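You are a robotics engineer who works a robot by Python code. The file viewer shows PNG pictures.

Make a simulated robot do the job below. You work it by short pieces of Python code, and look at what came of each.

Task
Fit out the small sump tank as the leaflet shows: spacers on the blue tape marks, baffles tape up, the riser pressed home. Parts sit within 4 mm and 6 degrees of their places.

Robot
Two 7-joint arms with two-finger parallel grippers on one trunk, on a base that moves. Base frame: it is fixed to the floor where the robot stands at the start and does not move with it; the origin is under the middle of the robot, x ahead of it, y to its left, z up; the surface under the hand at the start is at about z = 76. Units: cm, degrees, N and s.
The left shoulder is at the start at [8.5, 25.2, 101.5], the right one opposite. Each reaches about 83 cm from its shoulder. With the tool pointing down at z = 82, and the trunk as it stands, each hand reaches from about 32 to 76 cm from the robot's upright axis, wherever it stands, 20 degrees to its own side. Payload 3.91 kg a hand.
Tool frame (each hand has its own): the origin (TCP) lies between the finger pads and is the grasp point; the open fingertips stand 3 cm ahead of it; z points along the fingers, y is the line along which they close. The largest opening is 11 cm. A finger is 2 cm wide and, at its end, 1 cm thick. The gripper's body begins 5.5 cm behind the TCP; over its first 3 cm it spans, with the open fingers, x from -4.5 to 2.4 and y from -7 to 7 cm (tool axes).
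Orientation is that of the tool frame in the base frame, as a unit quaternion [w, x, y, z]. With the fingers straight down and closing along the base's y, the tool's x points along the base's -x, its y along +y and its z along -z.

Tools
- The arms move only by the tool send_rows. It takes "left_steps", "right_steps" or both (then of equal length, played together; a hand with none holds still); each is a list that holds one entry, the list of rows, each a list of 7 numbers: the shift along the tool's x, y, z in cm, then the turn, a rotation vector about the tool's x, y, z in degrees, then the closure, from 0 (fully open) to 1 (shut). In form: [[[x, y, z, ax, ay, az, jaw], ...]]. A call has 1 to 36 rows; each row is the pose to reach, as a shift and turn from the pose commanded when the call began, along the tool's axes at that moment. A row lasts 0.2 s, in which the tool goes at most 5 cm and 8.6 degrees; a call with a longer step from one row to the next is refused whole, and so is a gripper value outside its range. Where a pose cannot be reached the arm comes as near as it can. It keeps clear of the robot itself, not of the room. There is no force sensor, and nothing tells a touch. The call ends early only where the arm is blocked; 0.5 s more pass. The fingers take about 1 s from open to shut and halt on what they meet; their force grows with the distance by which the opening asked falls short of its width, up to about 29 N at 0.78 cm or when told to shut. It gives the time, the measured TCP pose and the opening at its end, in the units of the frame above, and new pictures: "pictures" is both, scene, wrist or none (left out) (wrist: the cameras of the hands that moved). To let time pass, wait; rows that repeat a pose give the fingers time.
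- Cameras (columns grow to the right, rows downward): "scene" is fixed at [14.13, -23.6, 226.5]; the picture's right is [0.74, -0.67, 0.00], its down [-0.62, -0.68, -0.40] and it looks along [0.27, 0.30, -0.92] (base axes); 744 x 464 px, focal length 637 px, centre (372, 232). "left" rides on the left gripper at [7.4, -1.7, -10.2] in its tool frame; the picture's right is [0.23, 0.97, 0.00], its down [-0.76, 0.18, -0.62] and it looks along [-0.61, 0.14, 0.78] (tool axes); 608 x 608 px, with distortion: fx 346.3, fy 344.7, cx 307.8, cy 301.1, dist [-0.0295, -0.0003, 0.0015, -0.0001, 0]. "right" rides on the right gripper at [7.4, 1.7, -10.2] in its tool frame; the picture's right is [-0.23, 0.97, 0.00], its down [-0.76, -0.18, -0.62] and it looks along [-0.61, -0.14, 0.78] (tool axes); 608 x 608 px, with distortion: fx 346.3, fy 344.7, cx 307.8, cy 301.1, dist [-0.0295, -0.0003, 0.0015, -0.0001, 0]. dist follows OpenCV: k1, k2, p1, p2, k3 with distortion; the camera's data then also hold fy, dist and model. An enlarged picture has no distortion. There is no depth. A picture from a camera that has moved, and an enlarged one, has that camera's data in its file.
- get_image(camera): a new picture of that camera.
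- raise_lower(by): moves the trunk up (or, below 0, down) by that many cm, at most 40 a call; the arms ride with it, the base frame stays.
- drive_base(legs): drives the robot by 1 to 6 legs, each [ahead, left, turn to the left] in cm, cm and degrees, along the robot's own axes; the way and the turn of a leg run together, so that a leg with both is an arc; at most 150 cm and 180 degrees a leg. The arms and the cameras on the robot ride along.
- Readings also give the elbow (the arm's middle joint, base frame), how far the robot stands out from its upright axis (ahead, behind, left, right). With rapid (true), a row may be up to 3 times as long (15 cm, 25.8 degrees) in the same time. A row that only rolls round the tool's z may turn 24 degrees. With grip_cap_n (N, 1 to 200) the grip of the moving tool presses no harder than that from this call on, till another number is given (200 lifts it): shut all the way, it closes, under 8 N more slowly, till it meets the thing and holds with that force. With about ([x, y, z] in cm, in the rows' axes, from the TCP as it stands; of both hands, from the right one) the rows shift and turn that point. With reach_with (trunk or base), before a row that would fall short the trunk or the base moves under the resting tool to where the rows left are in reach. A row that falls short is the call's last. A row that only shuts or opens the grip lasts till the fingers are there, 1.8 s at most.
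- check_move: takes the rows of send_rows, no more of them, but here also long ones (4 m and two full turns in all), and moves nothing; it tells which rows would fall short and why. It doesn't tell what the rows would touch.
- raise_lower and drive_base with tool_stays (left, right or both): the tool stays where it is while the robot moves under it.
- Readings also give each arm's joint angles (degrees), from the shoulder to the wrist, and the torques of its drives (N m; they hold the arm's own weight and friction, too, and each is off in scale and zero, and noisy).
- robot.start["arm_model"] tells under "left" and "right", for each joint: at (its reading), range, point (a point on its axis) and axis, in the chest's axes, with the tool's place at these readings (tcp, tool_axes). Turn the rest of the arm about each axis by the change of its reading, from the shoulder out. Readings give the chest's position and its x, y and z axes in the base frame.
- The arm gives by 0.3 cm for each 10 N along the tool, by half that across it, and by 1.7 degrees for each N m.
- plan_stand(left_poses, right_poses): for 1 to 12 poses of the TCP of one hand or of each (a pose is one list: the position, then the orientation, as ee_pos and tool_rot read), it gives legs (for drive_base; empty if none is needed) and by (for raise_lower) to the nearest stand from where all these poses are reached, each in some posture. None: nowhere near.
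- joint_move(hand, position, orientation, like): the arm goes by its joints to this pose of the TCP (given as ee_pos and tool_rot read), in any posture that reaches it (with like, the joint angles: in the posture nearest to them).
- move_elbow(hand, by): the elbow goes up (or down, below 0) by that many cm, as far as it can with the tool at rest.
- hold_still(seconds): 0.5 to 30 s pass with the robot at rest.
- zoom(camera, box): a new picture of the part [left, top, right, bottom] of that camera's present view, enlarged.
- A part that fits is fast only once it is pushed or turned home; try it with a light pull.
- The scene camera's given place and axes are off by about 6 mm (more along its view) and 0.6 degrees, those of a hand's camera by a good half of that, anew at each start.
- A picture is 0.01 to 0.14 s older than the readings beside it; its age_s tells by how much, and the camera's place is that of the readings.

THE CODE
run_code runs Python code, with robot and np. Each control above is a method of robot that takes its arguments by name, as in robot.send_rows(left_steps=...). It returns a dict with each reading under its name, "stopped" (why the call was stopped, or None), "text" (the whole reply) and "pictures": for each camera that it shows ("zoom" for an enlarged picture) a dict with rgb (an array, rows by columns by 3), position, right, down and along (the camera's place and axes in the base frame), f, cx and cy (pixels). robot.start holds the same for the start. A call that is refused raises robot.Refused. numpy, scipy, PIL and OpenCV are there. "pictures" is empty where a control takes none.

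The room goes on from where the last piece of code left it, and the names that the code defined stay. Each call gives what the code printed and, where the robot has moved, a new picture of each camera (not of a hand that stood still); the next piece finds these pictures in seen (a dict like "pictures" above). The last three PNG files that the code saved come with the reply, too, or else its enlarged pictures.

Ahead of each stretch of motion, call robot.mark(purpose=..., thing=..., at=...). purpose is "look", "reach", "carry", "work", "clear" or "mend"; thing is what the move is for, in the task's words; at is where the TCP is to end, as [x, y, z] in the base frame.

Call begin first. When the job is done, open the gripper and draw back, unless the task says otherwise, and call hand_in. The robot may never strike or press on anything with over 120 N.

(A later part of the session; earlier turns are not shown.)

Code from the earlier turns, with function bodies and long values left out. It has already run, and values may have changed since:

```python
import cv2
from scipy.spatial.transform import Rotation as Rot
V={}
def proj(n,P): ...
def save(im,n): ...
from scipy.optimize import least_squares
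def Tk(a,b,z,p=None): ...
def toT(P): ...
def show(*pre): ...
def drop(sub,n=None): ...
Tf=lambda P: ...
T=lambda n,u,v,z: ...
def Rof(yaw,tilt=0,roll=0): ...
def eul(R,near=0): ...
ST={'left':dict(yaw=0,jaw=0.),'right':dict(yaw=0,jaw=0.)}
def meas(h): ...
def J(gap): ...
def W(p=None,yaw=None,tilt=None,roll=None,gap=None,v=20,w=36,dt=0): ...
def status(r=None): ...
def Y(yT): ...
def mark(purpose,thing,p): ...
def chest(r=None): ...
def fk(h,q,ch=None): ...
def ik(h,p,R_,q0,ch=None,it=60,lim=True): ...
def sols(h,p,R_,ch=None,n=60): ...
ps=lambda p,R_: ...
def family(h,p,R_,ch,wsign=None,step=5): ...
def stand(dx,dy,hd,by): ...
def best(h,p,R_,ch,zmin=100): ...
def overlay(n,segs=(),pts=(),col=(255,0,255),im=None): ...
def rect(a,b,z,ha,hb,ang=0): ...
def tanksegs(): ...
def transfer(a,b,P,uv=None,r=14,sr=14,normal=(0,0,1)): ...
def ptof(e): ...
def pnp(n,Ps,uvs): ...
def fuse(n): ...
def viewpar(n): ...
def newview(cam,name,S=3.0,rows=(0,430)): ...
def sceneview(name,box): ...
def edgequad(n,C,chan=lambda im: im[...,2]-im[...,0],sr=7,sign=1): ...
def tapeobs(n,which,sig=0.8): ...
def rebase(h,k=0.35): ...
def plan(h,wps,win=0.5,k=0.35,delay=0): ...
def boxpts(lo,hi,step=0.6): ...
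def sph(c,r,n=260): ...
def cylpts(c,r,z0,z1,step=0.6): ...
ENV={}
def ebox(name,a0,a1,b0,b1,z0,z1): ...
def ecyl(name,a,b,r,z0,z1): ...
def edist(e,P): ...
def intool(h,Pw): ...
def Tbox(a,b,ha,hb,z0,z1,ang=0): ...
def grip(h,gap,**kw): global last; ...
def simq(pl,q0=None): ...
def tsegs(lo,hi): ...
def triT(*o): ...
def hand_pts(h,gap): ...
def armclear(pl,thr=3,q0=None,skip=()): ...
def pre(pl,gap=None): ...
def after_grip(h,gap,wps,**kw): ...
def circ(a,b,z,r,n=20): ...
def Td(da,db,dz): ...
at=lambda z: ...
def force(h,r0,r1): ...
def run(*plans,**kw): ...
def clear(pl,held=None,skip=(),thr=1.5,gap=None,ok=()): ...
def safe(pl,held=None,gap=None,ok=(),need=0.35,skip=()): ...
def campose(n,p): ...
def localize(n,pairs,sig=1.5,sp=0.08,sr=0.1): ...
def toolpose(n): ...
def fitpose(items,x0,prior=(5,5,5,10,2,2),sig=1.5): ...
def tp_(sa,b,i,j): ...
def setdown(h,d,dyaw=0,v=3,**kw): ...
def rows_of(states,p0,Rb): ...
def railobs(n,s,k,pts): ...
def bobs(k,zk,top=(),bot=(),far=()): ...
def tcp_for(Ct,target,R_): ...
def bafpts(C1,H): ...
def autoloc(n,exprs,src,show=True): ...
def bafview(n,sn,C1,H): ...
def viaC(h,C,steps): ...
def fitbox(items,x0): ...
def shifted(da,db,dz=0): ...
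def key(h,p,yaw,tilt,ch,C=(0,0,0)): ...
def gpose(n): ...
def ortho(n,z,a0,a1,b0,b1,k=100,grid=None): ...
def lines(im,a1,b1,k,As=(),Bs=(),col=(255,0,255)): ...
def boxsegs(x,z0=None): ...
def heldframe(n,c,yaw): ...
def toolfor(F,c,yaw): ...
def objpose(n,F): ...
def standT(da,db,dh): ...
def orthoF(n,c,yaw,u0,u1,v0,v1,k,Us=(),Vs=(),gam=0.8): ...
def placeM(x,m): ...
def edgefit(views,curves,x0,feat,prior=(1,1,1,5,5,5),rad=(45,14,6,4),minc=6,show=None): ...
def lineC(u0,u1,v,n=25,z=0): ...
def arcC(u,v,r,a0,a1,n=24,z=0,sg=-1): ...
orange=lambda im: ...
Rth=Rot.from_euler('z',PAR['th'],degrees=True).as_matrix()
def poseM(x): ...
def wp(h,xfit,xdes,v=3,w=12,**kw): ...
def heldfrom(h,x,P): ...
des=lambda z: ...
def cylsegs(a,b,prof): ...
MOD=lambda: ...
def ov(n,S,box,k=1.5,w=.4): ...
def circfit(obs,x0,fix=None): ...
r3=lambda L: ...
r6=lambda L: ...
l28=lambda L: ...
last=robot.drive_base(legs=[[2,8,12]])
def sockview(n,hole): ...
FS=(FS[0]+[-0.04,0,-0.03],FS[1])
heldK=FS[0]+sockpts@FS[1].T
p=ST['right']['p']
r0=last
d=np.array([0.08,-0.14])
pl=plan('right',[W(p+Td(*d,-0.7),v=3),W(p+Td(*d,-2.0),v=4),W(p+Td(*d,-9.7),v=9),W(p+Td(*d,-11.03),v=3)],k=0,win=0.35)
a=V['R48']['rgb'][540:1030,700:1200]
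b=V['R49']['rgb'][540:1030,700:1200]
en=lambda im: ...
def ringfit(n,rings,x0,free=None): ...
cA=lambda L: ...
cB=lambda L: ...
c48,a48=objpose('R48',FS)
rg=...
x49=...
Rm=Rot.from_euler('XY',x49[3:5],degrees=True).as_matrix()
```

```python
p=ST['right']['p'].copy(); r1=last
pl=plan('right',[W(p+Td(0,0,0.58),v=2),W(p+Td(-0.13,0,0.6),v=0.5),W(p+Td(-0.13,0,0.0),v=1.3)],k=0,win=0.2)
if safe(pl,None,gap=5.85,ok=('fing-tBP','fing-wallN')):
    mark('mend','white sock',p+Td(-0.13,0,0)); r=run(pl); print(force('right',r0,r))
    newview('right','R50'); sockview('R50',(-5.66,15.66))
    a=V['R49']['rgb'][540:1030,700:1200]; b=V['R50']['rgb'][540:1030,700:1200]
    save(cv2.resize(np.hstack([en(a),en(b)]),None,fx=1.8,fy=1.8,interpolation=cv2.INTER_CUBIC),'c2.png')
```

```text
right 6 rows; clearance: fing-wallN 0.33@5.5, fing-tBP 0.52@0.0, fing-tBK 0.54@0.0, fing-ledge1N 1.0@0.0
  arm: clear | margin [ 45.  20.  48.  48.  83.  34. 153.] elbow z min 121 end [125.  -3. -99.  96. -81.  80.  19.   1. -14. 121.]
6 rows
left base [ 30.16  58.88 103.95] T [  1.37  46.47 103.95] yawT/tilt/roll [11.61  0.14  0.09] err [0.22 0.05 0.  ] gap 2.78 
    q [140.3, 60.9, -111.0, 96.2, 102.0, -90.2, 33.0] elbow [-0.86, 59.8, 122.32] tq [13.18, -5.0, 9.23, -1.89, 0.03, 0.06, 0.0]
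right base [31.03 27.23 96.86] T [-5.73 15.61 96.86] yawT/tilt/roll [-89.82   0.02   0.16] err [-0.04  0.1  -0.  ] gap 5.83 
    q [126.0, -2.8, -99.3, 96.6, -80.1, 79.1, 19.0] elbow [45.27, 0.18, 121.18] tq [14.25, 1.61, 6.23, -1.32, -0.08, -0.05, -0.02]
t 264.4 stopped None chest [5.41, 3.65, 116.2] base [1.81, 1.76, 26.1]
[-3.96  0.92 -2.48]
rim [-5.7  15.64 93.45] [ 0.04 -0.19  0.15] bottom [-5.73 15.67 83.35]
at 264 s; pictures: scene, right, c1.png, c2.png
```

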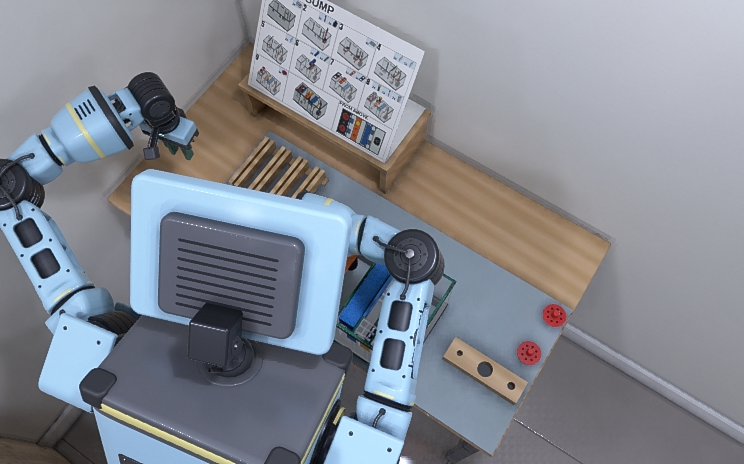

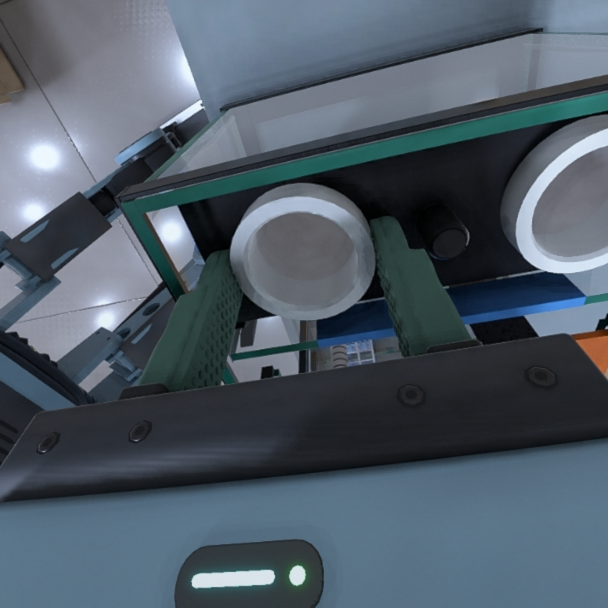

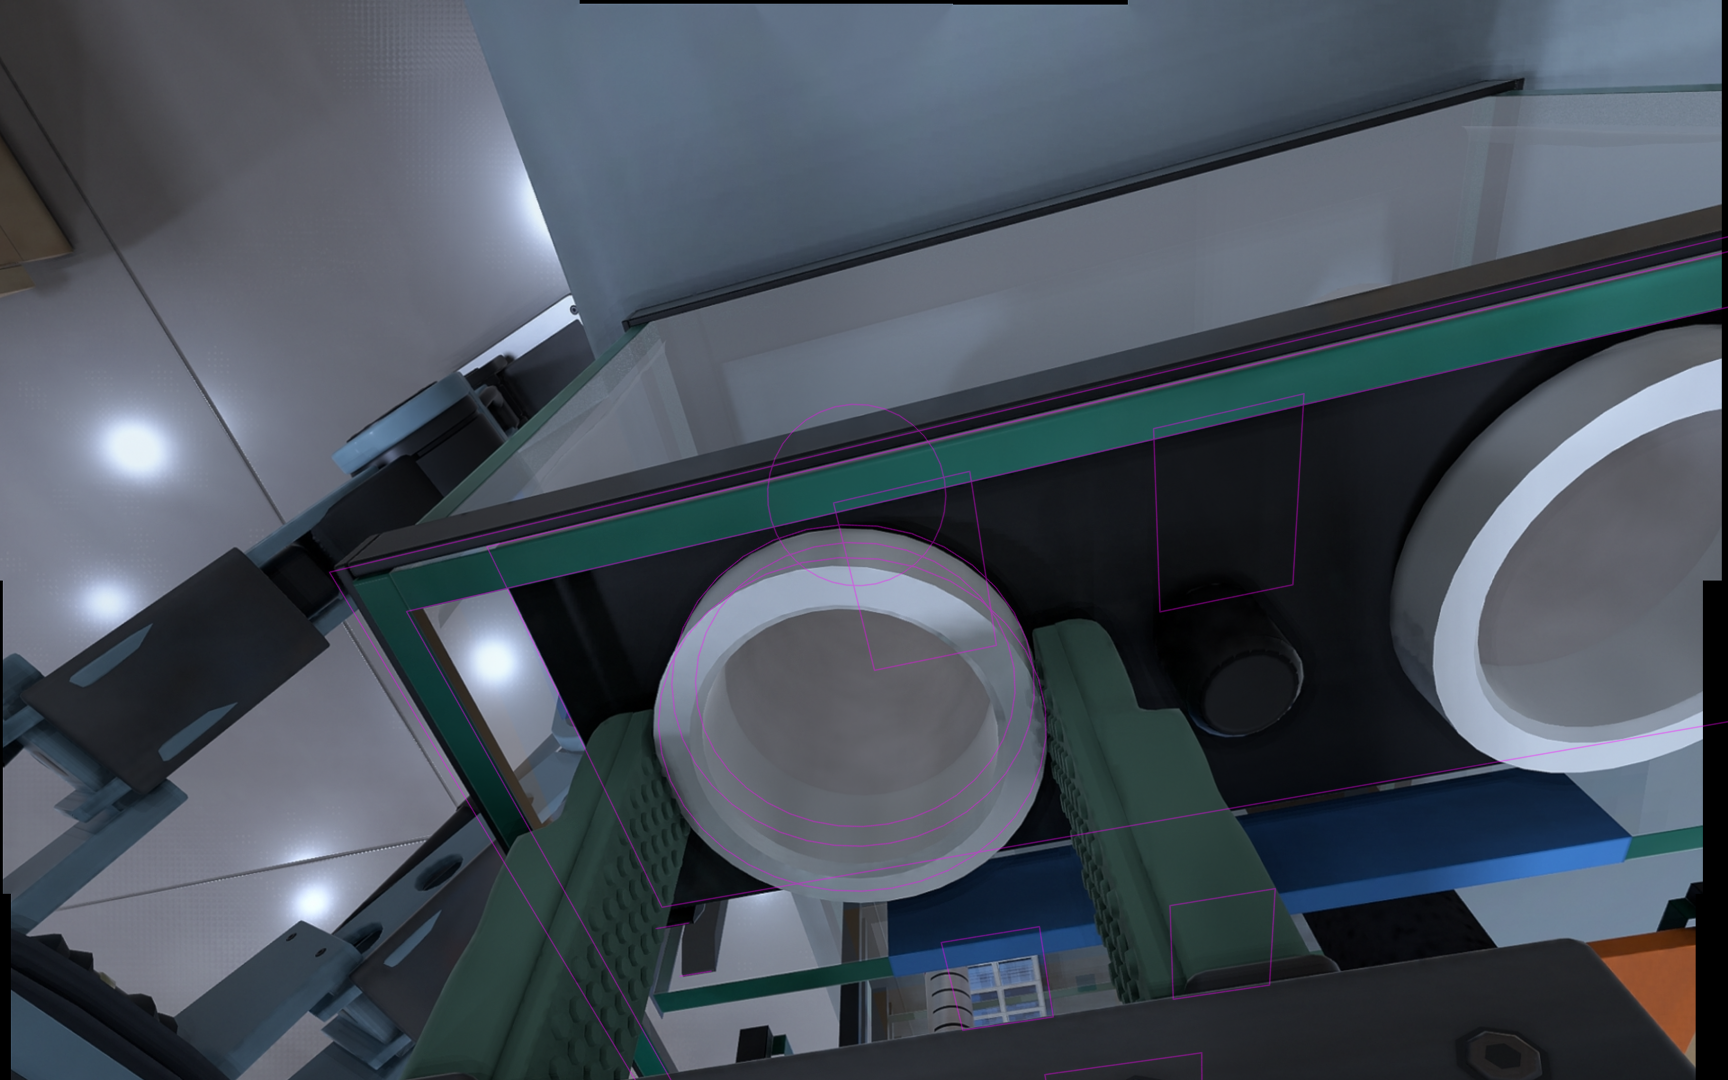

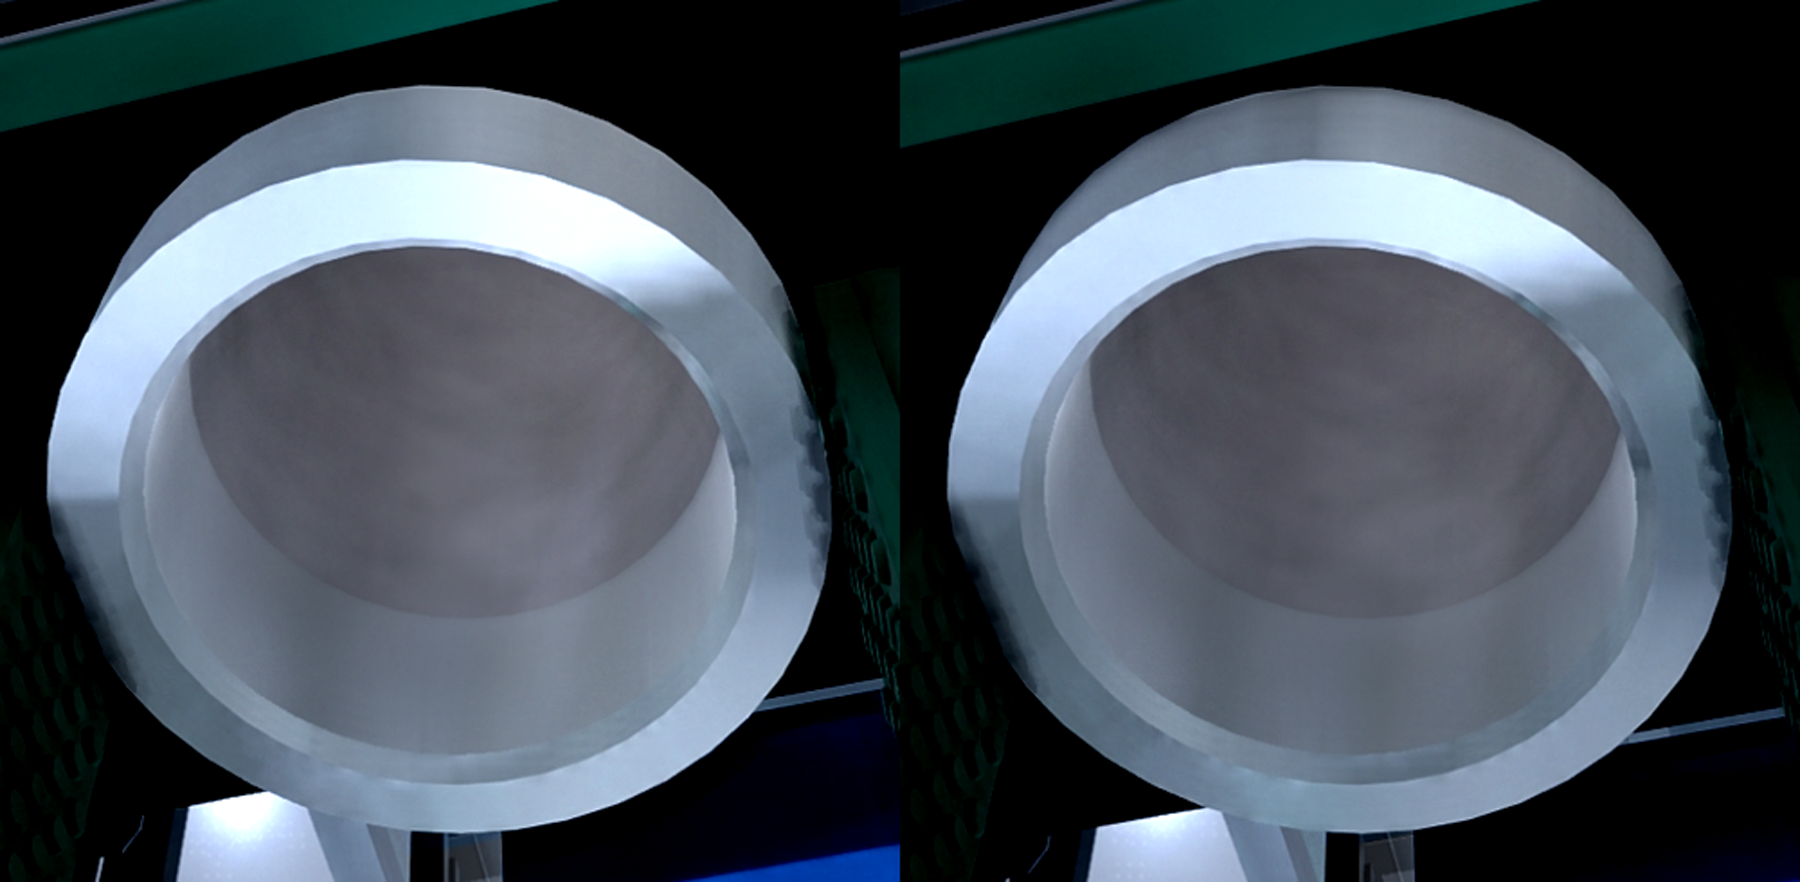

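```python
status()
import inspect
print(list(ENV.keys()))
```

```text
left base [ 30.16  58.88 103.95] T [  1.37  46.47 103.95] yawT/tilt/roll [11.61  0.14  0.09] err [0.22 0.05 0.  ] gap 2.78 
    q [140.3, 60.9, -111.0, 96.2, 102.0, -90.2, 33.0] elbow [-0.86, 59.8, 122.32] tq [13.18, -5.0, 9.23, -1.89, 0.03, 0.06, 0.0]
right base [31.03 27.23 96.86] T [-5.73 15.61 96.86] yawT/tilt/roll [-89.82   0.02   0.16] err [-0.04  0.1  -0.  ] gap 5.83 
    q [126.0, -2.8, -99.3, 96.6, -80.1, 79.1, 19.0] elbow [45.27, 0.18, 121.18] tq [14.25, 1.61, 6.23, -1.32, -0.08, -0.05, -0.02]
t 264.4 stopped None chest [5.41, 3.65, 116.2] base [1.81, 1.76, 26.1]
['wallN', 'wallF', 'wallL', 'wallR', 'floor', 'table', 'shelf', 'ledge1F', 'ledge2F', 'ledge3F', 'ledge1N', 'ledge2N', 'ledge3N', 'rack', 'pump', 'spigot', 'stand', 'riser', 'collar', 'spNL', 'spNR', 'spFR', 'spFL', 'leaflet', 'railF0l', 'railF0r', 'railF1l', 'railF1r', 'railF2l', 'railF2r', 'railF3l', 'railF3r', 'railN0l', 'railN0r', 'railN1l', 'railN1r', 'railN2l', 'railN2r', 'railN3l', 'railN3r', 'tG', 'tY', 'tB2', 'tB0', 'tGr', 'tS', 'tBP', 'tBK', 'tOP', 'tOK', 'lid1', 'lid2', 'lk1', 'lk2', 'tTH', 'tHE', 'tK1']
at 264 s; pictures: none, as the robot has not moved
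```

```python
mark('clear','second filter sock',Tk(-5.70,15.65,102.2))
grip('right',6.3)
newview('right','R51')
status()
n='R51'
S=circ(-5.67,15.69,94.65,2.9,48)+circ(-5.67,15.69,93.33,2.9,48)+rect(-0.06,15.69,93.33,10.3,3.635)
save(ov(n,S,(0,0,1824,1290),0.8),'c1.png')
u=proj(n,Tk(-5.67,15.69,94.3)); save(ov(n,S,(u[0]-260,u[1]-220,u[0]+260,u[1]+260),2.5,w=0.25),'c2.png')
```

```text
right gap 6.34 stopped None
left base [ 30.16  58.89 103.9 ] T [  1.37  46.48 103.9 ] yawT/tilt/roll [11.61  0.25  0.06] err [ 0.22  0.06 -0.05] gap 2.78 
    q [140.2, 60.9, -111.0, 96.2, 102.0, -90.1, 33.0] elbow [-0.86, 59.8, 122.32] tq [13.36, -5.31, 9.32, -1.77, -0.01, 0.03, -0.04]
right base [30.95 27.22 96.88] T [-5.81 15.62 96.88] yawT/tilt/roll [-89.89  -0.43  -0.19] err [-0.12  0.09  0.02] gap 6.34 
    q [126.1, -3.2, -99.4, 96.3, -80.1, 79.4, 19.0] elbow [45.38, 0.65, 121.26] tq [15.53, 2.11, 6.15, -1.2, -0.08, 0.02, 0.01]
t 264.9 stopped None chest [5.41, 3.66, 116.2] base [1.81, 1.76, 26.1]
at 265 s; pictures: scene, right, c1.png, c2.png
```

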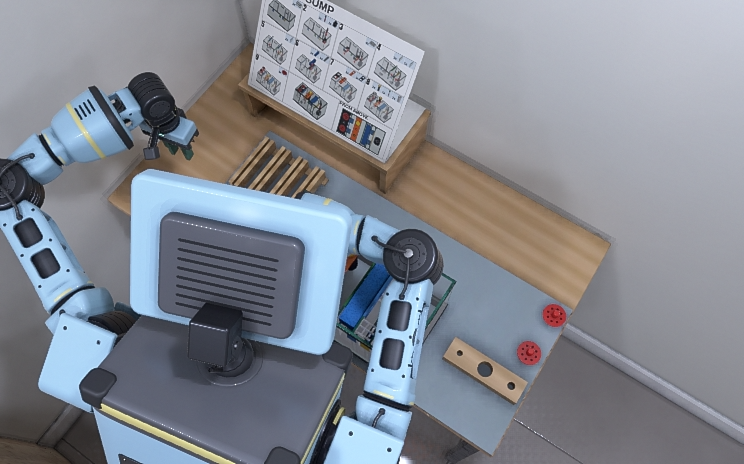

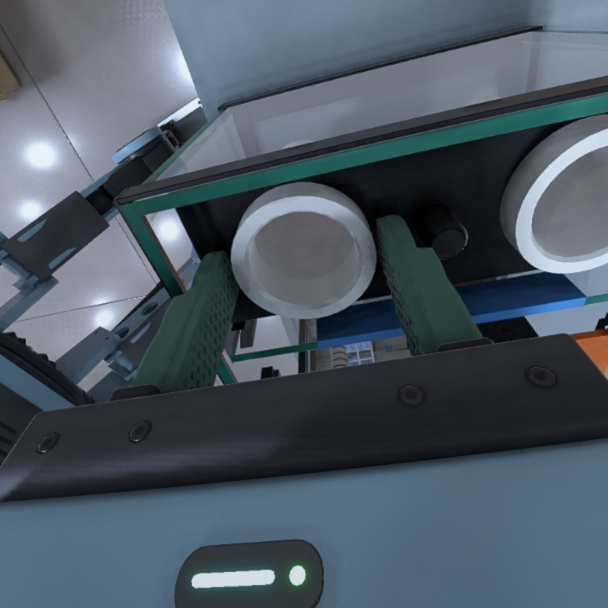

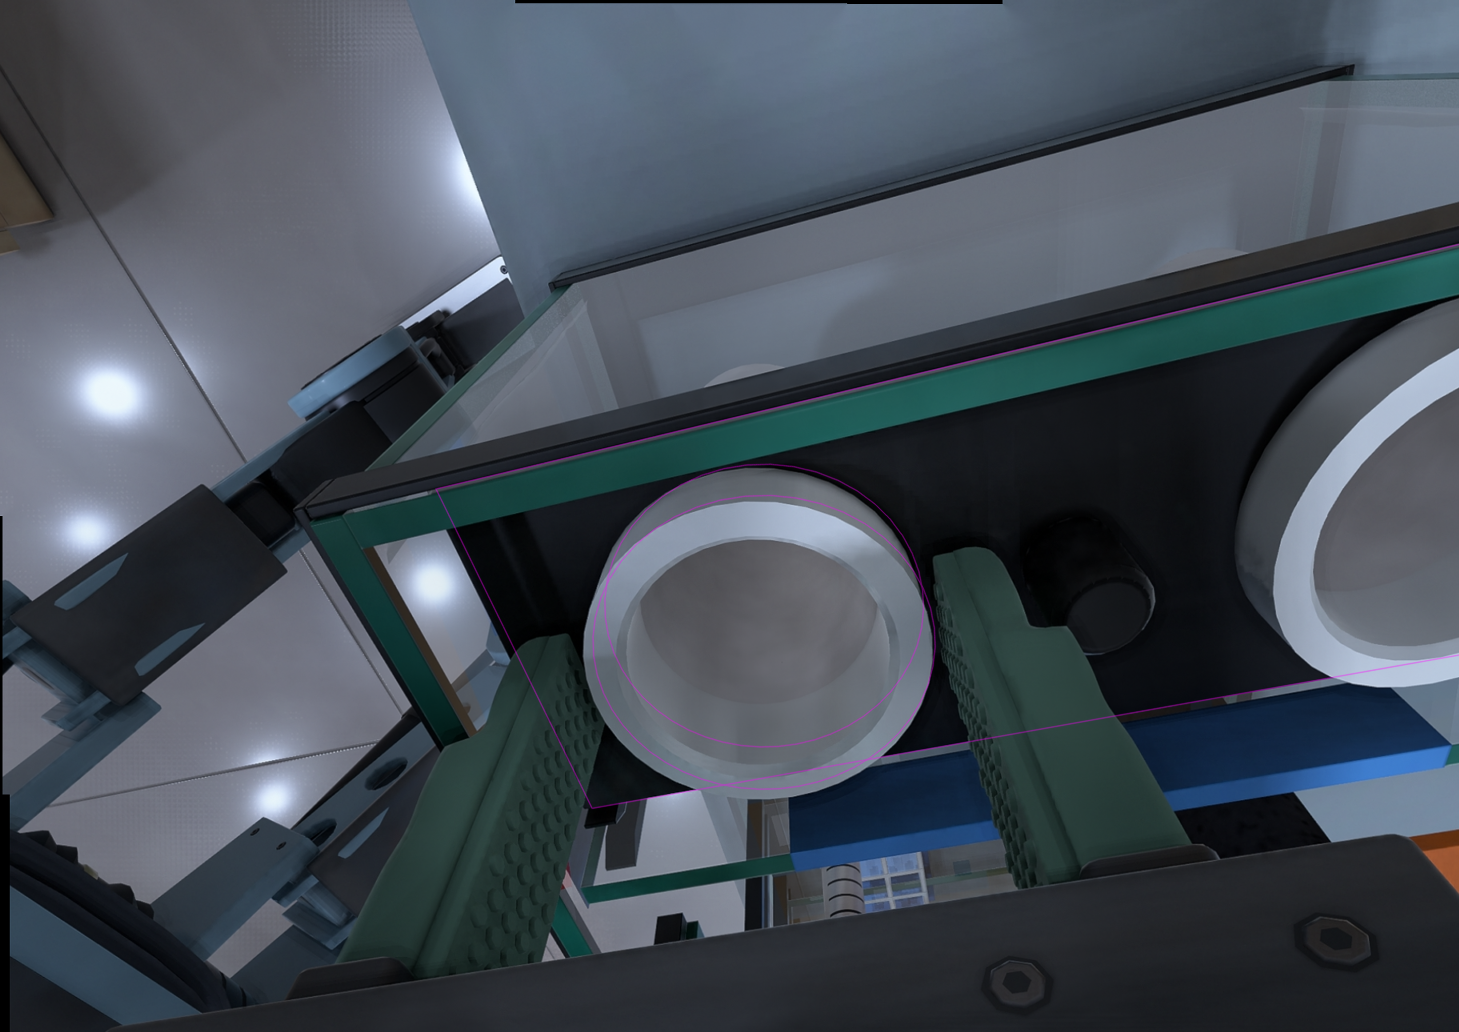

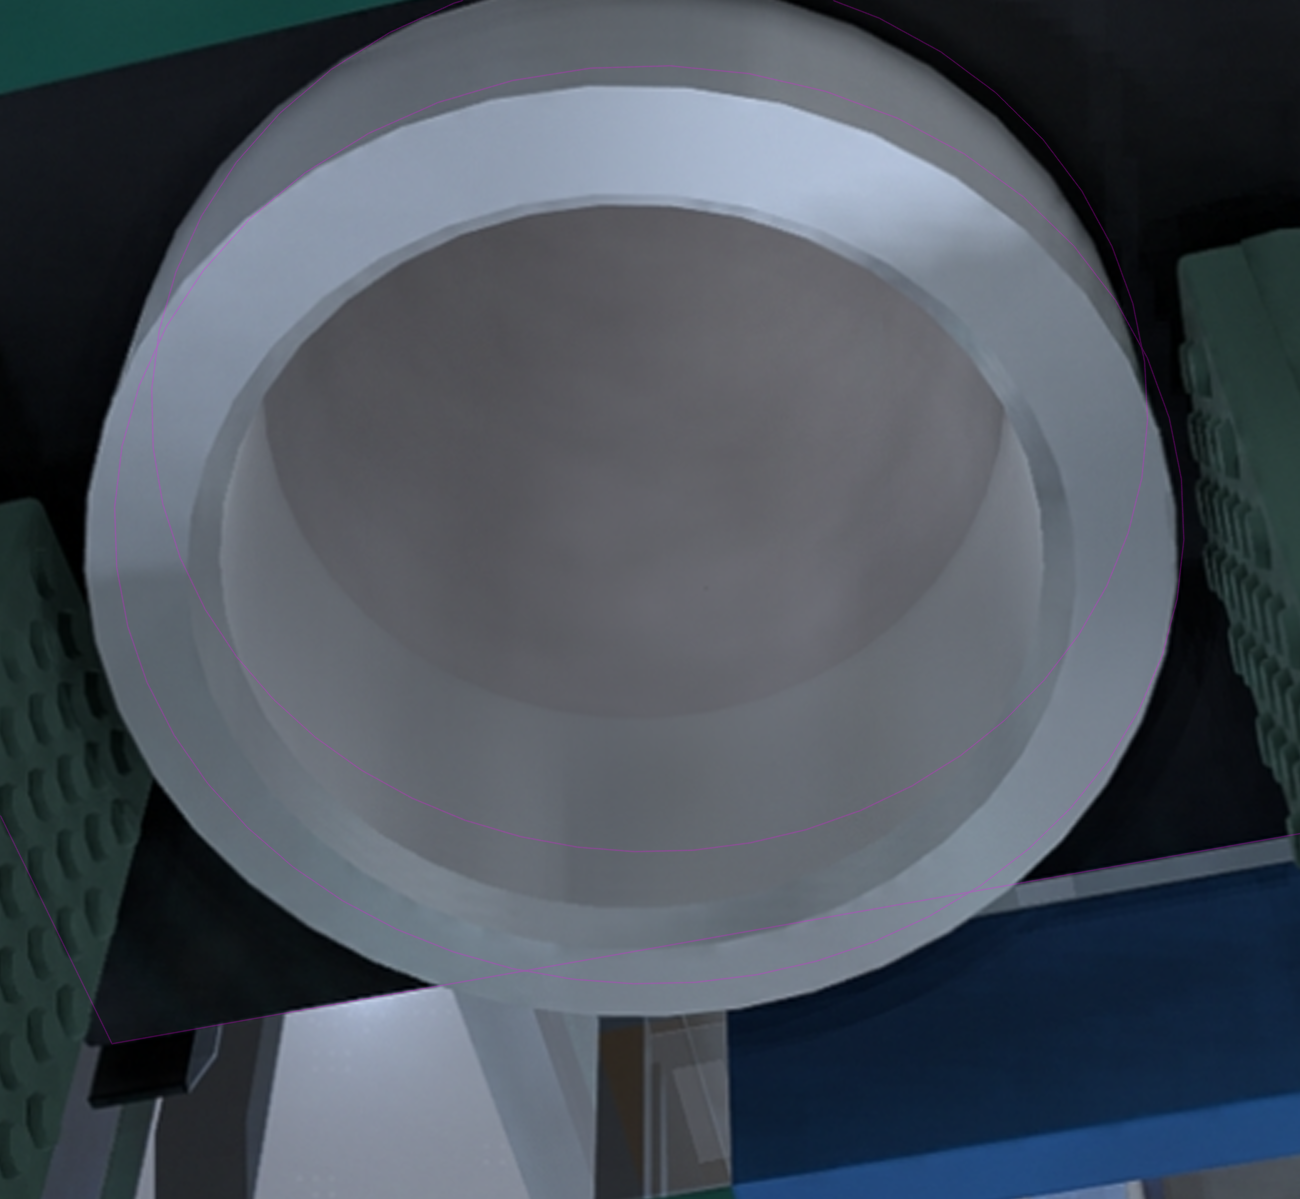

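```python
print([(round(z,2),round(r,2),len(U)) for z,r,U in rg])
u=proj('R51',Tk(-5.67,15.69,94.3)); o=np.array([u[0]-260,u[1]-220])
cv=lambda P: (np.array(P,float)+.5)/2.5-.5+o
U0=cv([(620,87),(400,128),(250,215),(140,345),(90,490),(87,570),(120,720),(200,840),(330,935),(450,985),(560,1012),(680,1017),(800,1000),(910,958),(1030,870),(1120,760),(1165,640),(1177,540),(1160,430),(1090,290),(975,190),(875,132),(780,102)])
U3=cv([(263,400),(290,510),(370,615),(480,688),(640,718),(800,680),(920,595),(985,490),(1003,420)])
U2=cv([(630,207),(450,240),(300,350),(235,460),(222,560),(245,680),(330,795),(470,880),(620,907),(790,880),(930,795),(1020,670),(1043,540),(1005,410),(900,285),(760,222)])
U1=cv([(630,195),(450,230),(300,330),(210,470),(190,560),(210,680),(300,820),(450,915),(620,948),(790,922),(960,825),(1050,690),(1075,550),(1045,430),(950,310),(800,222)])
circfit([('R51',U0)],[-5.7,15.7,94.65,2.9],fix={3:2.9})
circfit([('R51',U0)],[-5.7,15.7,94.65,2.9],fix={2:94.65})
x=ringfit('R51',[(0,2.9,U0)],[-5.7,15.7,94.65,0,0])
r2=ringfit('R51',[(0,2.9,U0),(0,2.35,U1),(-.2,2.2,U2),(-2,2.2,U3)],[-5.7,15.65,94.7,0,0],free=True)
im=np.hstack([cv2.resize(V[n]['rgb'],None,fx=.55,fy=.55,interpolation=cv2.INTER_AREA) for n in ('R45','R51')]); save(im,'c1.png')
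print(toT(toolpose('R45')[0]),toT(toolpose('R51')[0]))
```

```text
[(np.float64(1.39), np.float64(2.93), 8), (np.float64(0.01), np.float64(2.93), 5), (np.float64(-0.78), np.float64(2.24), 7)]
[-5.75 15.76 95.01  2.9 ] rms 0.017
[-5.81 15.54 94.65  2.99] rms 0.017
pose [-5.75 15.76 94.99 -0.21 -0.03] max res 0.037
rings [ 0.16  2.93  0.16  2.38 -0.06  2.25 -2.04  2.24] 0.1
[ 5.46 15.63 96.8 ] [-5.79 15.64 96.83]
at 265 s; pictures: none, as the robot has not moved
```

View /tmp/c1.png

```text
The path /tmp/c1.png does not exist. Please provide a valid path.
```

```python
ims=[]
for n,c in (('R45',(5.57,15.69)),('R51',(-5.67,15.69))):
    tp=toT(toolpose(n)[0]); u=proj(n,Tk(tp[0],tp[1],94.3)); print(n,u)
    ims.append(ov(n,circ(tp[0],tp[1],94.65,2.93,48),(900-330,790-260,900+330,790+290),1.3,w=.3))
save(np.hstack(ims),'d1.png')
```

```text
R45 [947.64 818.95]
R51 [947.16 817.  ]
at 265 s; pictures: d1.png
```

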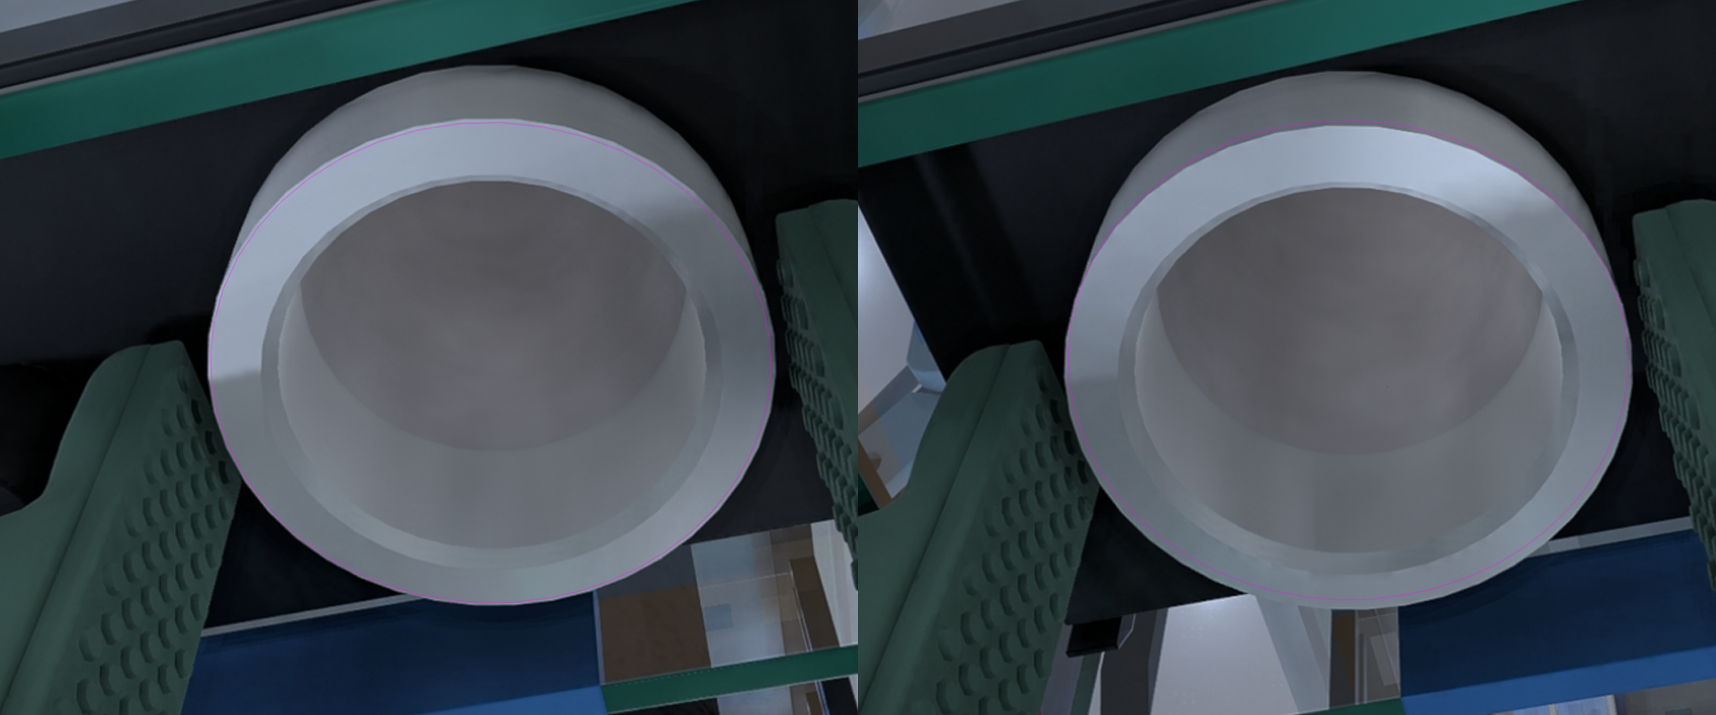

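```python
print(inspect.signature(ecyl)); print(ENV['tK1'],ENV['lid1'],ENV['lk1'])
ecyl('tK2',-5.75,15.62,2.9,93.3,94.6)
print(ENV.get('tK2'))
h='right'; p=toT(ST[h]['p']); print('cmd',p)
L1=(11.71,-41.99)
wps=[W(Tk(p[0],p[1],98.8),v=7),W(Tk(p[0],p[1],102.4),v=15),W(Tk(9.5,-22,102.6),gap=3.6,v=23),W(Tk(L1[0],-38.5,96),v=23),W(Tk(*L1,89),v=20),W(Tk(*L1,84.6),v=13)]
pl=plan(h,wps,k=0)
ok=safe(pl,None,ok=('fing-tBP','fing-wallN','fing-tBK','fing-tK'))
print(ok,len(pl['states']))
```

```text
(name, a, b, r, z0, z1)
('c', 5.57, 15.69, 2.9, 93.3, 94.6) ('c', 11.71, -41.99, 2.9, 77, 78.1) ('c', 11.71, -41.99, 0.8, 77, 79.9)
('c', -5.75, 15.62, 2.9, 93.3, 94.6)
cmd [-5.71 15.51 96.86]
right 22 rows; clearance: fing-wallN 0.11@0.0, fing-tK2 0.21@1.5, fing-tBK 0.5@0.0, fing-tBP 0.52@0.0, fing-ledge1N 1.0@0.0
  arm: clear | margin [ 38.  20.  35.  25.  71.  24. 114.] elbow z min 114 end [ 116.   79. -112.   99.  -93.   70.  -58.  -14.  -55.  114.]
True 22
at 265 s; pictures: scene
```

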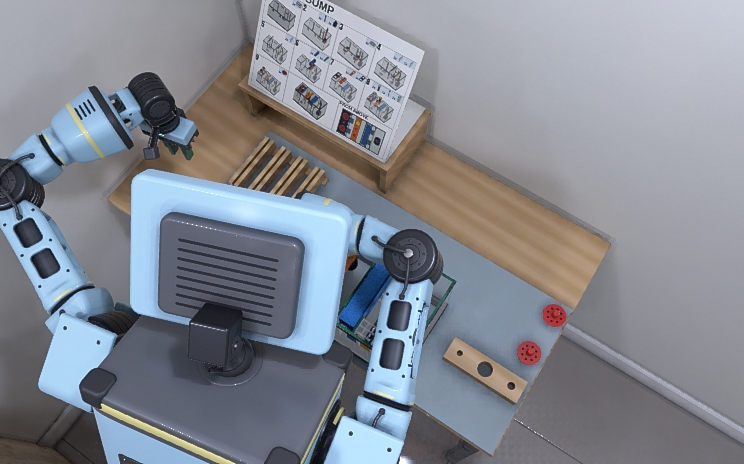

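```python
mark('reach','first red lid',Tk(*L1,81.3))
run(pl); status()
newview('right','R52')
n='R52'
S=cylsegs(*L1,[(78.0,2.85),(79.88,0.78)])+cylsegs(23.10,-42.72,[(78.0,2.85),(79.8,0.78)])
save(ov(n,S,(0,0,1824,1290),0.7),'c1.png')
u=proj(n,Tk(*L1,78.6)); save(ov(n,S,(u[0]-220,u[1]-200,u[0]+220,u[1]+200),3,w=.3),'c2.png'); print(u)
```

```text
22 rows
left base [ 30.16  58.88 103.9 ] T [  1.37  46.47 103.9 ] yawT/tilt/roll [11.61  0.25  0.06] err [ 0.22  0.05 -0.05] gap 2.78 
    q [140.6, 61.0, -110.8, 96.2, 102.1, -90.4, 33.0] elbow [-0.72, 59.54, 122.07] tq [12.88, -5.55, 9.16, -1.86, -0.01, 0.01, -0.03]
right base [ 62.45 -24.02  84.41] T [ 11.84 -41.88  84.41] yawT/tilt/roll [-89.66  -0.39   0.13] err [ 0.1   0.14 -0.19] gap 3.62 
    q [117.6, 78.7, -112.8, 99.0, -93.1, 69.8, -57.9] elbow [40.43, -42.78, 114.47] tq [9.57, 0.11, 6.55, -1.2, -0.04, 0.03, -0.06]
t 269.8 stopped None chest [5.42, 3.68, 116.04] base [1.81, 1.76, 26.1]
left base [ 30.16  58.88 103.9 ] T [  1.37  46.47 103.9 ] yawT/tilt/roll [11.61  0.25  0.06] err [ 0.22  0.05 -0.05] gap 2.78 
    q [140.6, 61.0, -110.8, 96.2, 102.1, -90.4, 33.0] elbow [-0.72, 59.54, 122.07] tq [12.88, -5.55, 9.16, -1.86, -0.01, 0.01, -0.03]
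right base [ 62.45 -24.02  84.41] T [ 11.84 -41.88  84.41] yawT/tilt/roll [-89.66  -0.39   0.13] err [ 0.1   0.14 -0.19] gap 3.62 
    q [117.6, 78.7, -112.8, 99.0, -93.1, 69.8, -57.9] elbow [40.43, -42.78, 114.47] tq [9.57, 0.11, 6.55, -1.2, -0.04, 0.03, -0.06]
t 269.8 stopped None chest [5.42, 3.68, 116.04] base [1.81, 1.76, 26.1]
[945.6  719.44]
at 270 s; pictures: scene, right, c1.png, c2.png
```

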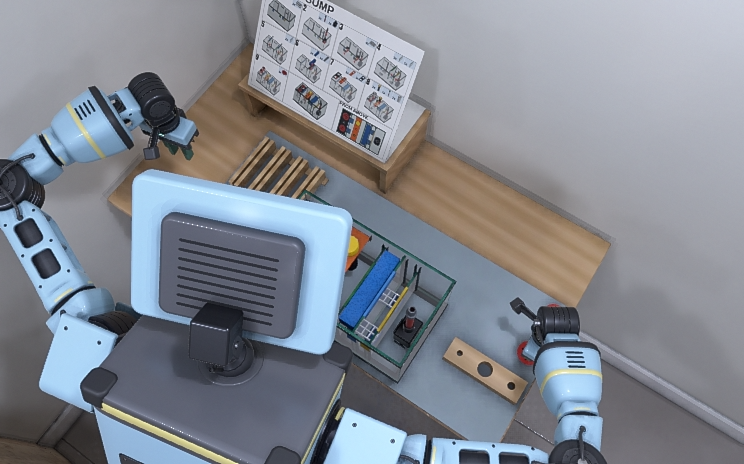

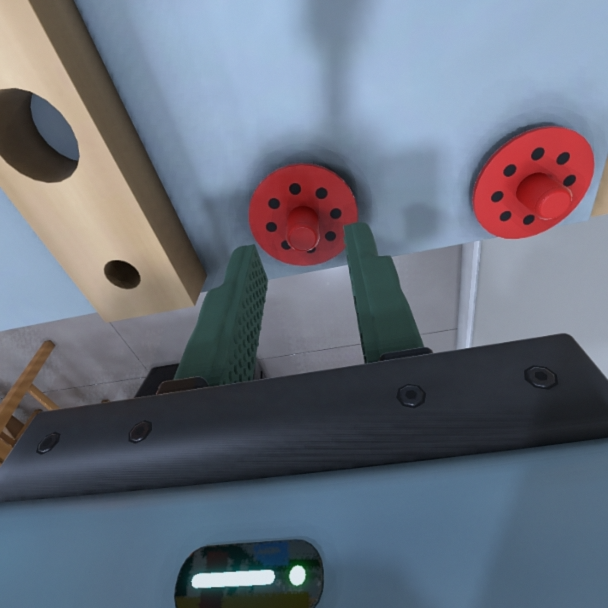

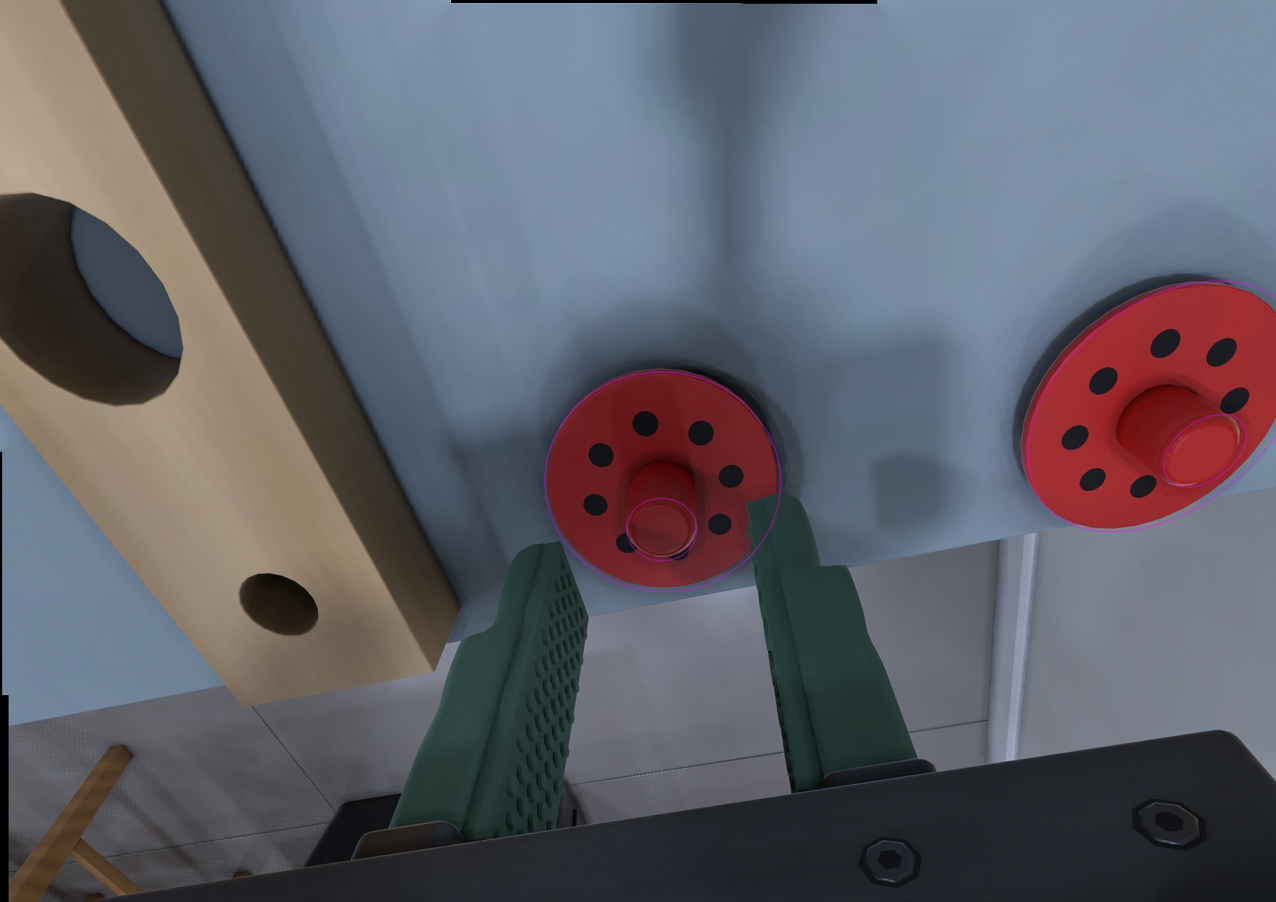

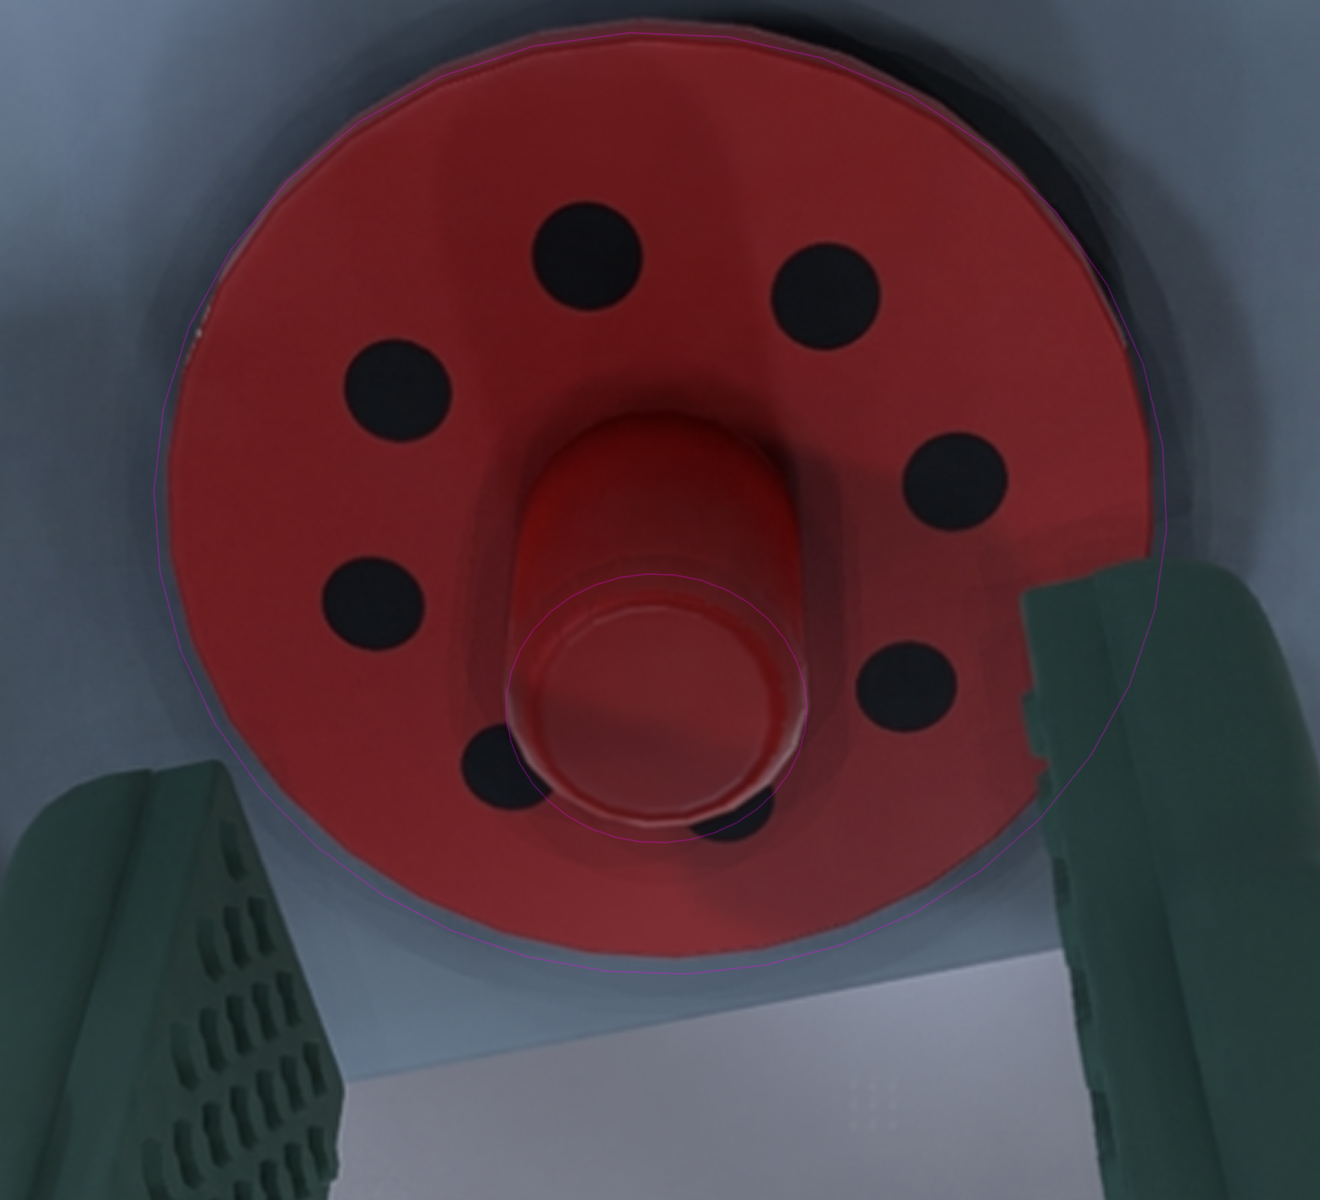

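```python
def dots(n,c,r=1.65,show=False,minA=60):
    """dark dots on a red lid near c=(a,b,z): centroid pixels of whole dots"""
    im=V[n]['rgb'].astype(float); 
    P=np.array([proj(n,Tk(c[0]+2.45*np.cos(t),c[1]+2.45*np.sin(t),c[2])) for t in np.linspace(0,2*np.pi,48)])
    M=np.zeros(im.shape[:2],np.uint8); cv2.fillPoly(M,[P.round().astype(np.int32)],1)
    red=(im[...,0]-im[...,1])
    lv=np.median(red[(M>0)&(red>25)])
    B=((red<lv*.45)&(M>0)&(im.max(2)<75)).astype(np.uint8)
    k,lab,st,ce=cv2.connectedComponentsWithStats(B); out=[]
    for i in range(1,k):
        if st[i,4]<minA: continue
        ys,xs=np.nonzero(lab==i); ring=cv2.dilate((lab==i).astype(np.uint8),np.ones((7,7),np.uint8))>0; ring&=~(cv2.dilate((lab==i).astype(np.uint8),np.ones((3,3),np.uint8))>0)
        fr=(red[ring]>lv*.5).mean()
        Q=np.array([T(n,*ce[i],c[2])])[0]
        C=np.cov(np.array([T(n,x,y,c[2])[:2] for x,y in zip(xs[::3],ys[::3])]).T); ev=2*np.sqrt(np.linalg.eigvalsh(C))
        if show: print(ce[i].round(1),st[i,4],round(fr,2),Q.round(2),ev.round(3))
        if fr>.9 and ev[0]>.85*ev[1]: out.append(ce[i])
    return np.array(out)
D52=dots('R52',(*L1,78.0),show=True)
circfit([('R52',D52)],[*L1,78,1.65],fix={2:78.0})
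D52b=dots('R52',(23.1,-42.72,78.0),show=True)
circfit([('R52',D52b)],[23.1,-42.72,78,1.65],fix={2:78.0})
print(toT(toolpose('R52')[0]), toT(ST['right']['p']))
```

```text
[921.3 604.7] 1009 1.0 [ 11.71 -40.25  78.  ] [0.29 0.29]
[1000.7  618.2] 984 1.0 [ 12.9  -40.74  78.  ] [0.29 0.29]
[858.  649.5] 926 1.0 [ 10.52 -40.75  78.  ] [0.29 0.29]
[1043.7  680. ] 899 1.0 [ 13.4  -41.94  78.  ] [0.29 0.3 ]
[987.8 676.5] 64 0.86 [ 12.5  -41.67  78.  ] [0.05 0.17]
[849.9 720.6] 805 1.0 [ 10.03 -41.94  78.  ] [0.29 0.29]
[1075.5  732.3] 726 0.55 [ 13.77 -43.01  78.  ] [0.18 0.51]
[1027.6  748.4] 805 1.0 [ 12.91 -43.13  78.  ] [0.29 0.3 ]
[892.8 776.3] 558 1.0 [ 10.46 -43.15  78.  ] [0.22 0.31]
[971.7 792.5] 281 1.0 [ 11.76 -43.78  78.  ] [0.13 0.29]
[ 11.71 -41.94  78.     1.69] rms 0.001
[1664.2  490.1] 1238 1.0 [ 22.92 -41.    78.  ] [0.29 0.29]
[1744.4  502.6] 1205 1.0 [ 24.13 -41.45  78.  ] [0.28 0.29]
[1575.6  543.5] 1121 1.0 [ 21.74 -41.53  78.  ] [0.28 0.29]
[1763.   571.9] 1080 1.0 [ 24.66 -42.63  78.  ] [0.28 0.29]
[1535.1  624.5] 965 1.0 [ 21.29 -42.74  78.  ] [0.28 0.29]
[1560.4  684.4] 856 1.0 [ 21.82 -43.91  78.  ] [0.28 0.29]
[1632.5  694.3] 844 1.0 [ 23.03 -44.37  78.  ] [0.28 0.29]
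[ 22.97 -42.68  78.     1.69] rms 0.001
[ 11.81 -41.87  84.4 ] [ 11.71 -41.99  84.6 ]
at 270 s; pictures: none, as the robot has not moved
```

```python
L1=(11.71,-41.94); L2=(22.97,-42.68)
ecyl('lid2',*L2,2.9,77,78.1); ecyl('lk2',*L2,0.8,77,79.9)
pl=plan('right',[W(Tk(L1[0]-0.08,L1[1]-0.14,81.5),v=8)],k=0)
if safe(pl,None,ok=('fing-lid1','fing-lk1')):
    mark('reach','first red lid',Tk(*L1,81.35)); run(pl)
    newview('right','R53')
    print(toT(toolpose('R53')[0]))
    D53=dots('R53',(*L1,78.0),show=True)
    circfit([('R52',D52),('R53',D53)],[*L1,78,1.68])
    n='R53'; u=proj(n,Tk(*L1,78.6)); save(ov(n,cylsegs(*L1,[(78.0,2.8),(79.88,0.78)]),(u[0]-300,u[1]-260,u[0]+300,u[1]+260),2,w=.3),'c2.png')
```

```text
right 5 rows; clearance: fing-lid1 0.39@5.0, fing-lk1 0.93@5.0
  arm: clear | margin [ 53.  68.  32.  45.  70.  46. 114.] elbow z min 114 end [ 114.   77. -115.   97.  -94.   65.  -58.  -13.  -54.  114.]
5 rows
left base [ 30.11  58.86 103.82] T [  1.31  46.46 103.82] yawT/tilt/roll [11.61  0.25  0.06] err [ 0.17  0.03 -0.13] gap 2.78 
    q [140.6, 61.0, -110.8, 96.2, 102.1, -90.4, 33.0] elbow [-0.72, 59.54, 122.07] tq [13.46, -4.53, 9.14, -1.78, -0.03, -0.01, -0.02]
right base [ 62.41 -24.12  81.37] T [ 11.78 -41.97  81.37] yawT/tilt/roll [-89.66  -0.39   0.13] err [ 0.11  0.15 -0.13] gap 3.62 
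    q [113.6, 77.1, -113.8, 97.0, -94.0, 65.0, -57.8] elbow [41.37, -42.35, 113.71] tq [10.26, 0.91, 5.35, -0.33, 0.03, 0.02, -0.03]
t 271.3 stopped None chest [5.43, 3.69, 116.04] base [1.81, 1.76, 26.1]
[ 11.72 -41.96  81.32]
[924.9 683.6] 1327 1.0 [ 11.78 -40.3   78.  ] [0.29 0.29]
[1018.2  698.7] 1293 1.0 [ 12.97 -40.8   78.  ] [0.29 0.29]
[1087.7  773.2] 6096 0.55 [ 13.74 -42.16  78.  ] [0.44 1.15]
[850.8 733.5] 1207 1.0 [ 10.58 -40.8   78.  ] [0.29 0.29]
[1008.2  780.2] 370 0.6 [ 12.6  -42.02  78.  ] [0.08 0.54]
[816.9 819.1] 4566 0.51 [  9.69 -42.04  78.  ] [0.54 0.9 ]
[1047.8  841.9] 1042 1.0 [ 12.98 -43.19  78.  ] [0.3 0.3]
[888.1 871.8] 531 0.96 [ 10.47 -43.19  78.  ] [0.17 0.31]
[ 11.82 -41.59  78.75   1.61] rms 0.022
at 271 s; pictures: scene, right, c2.png
```

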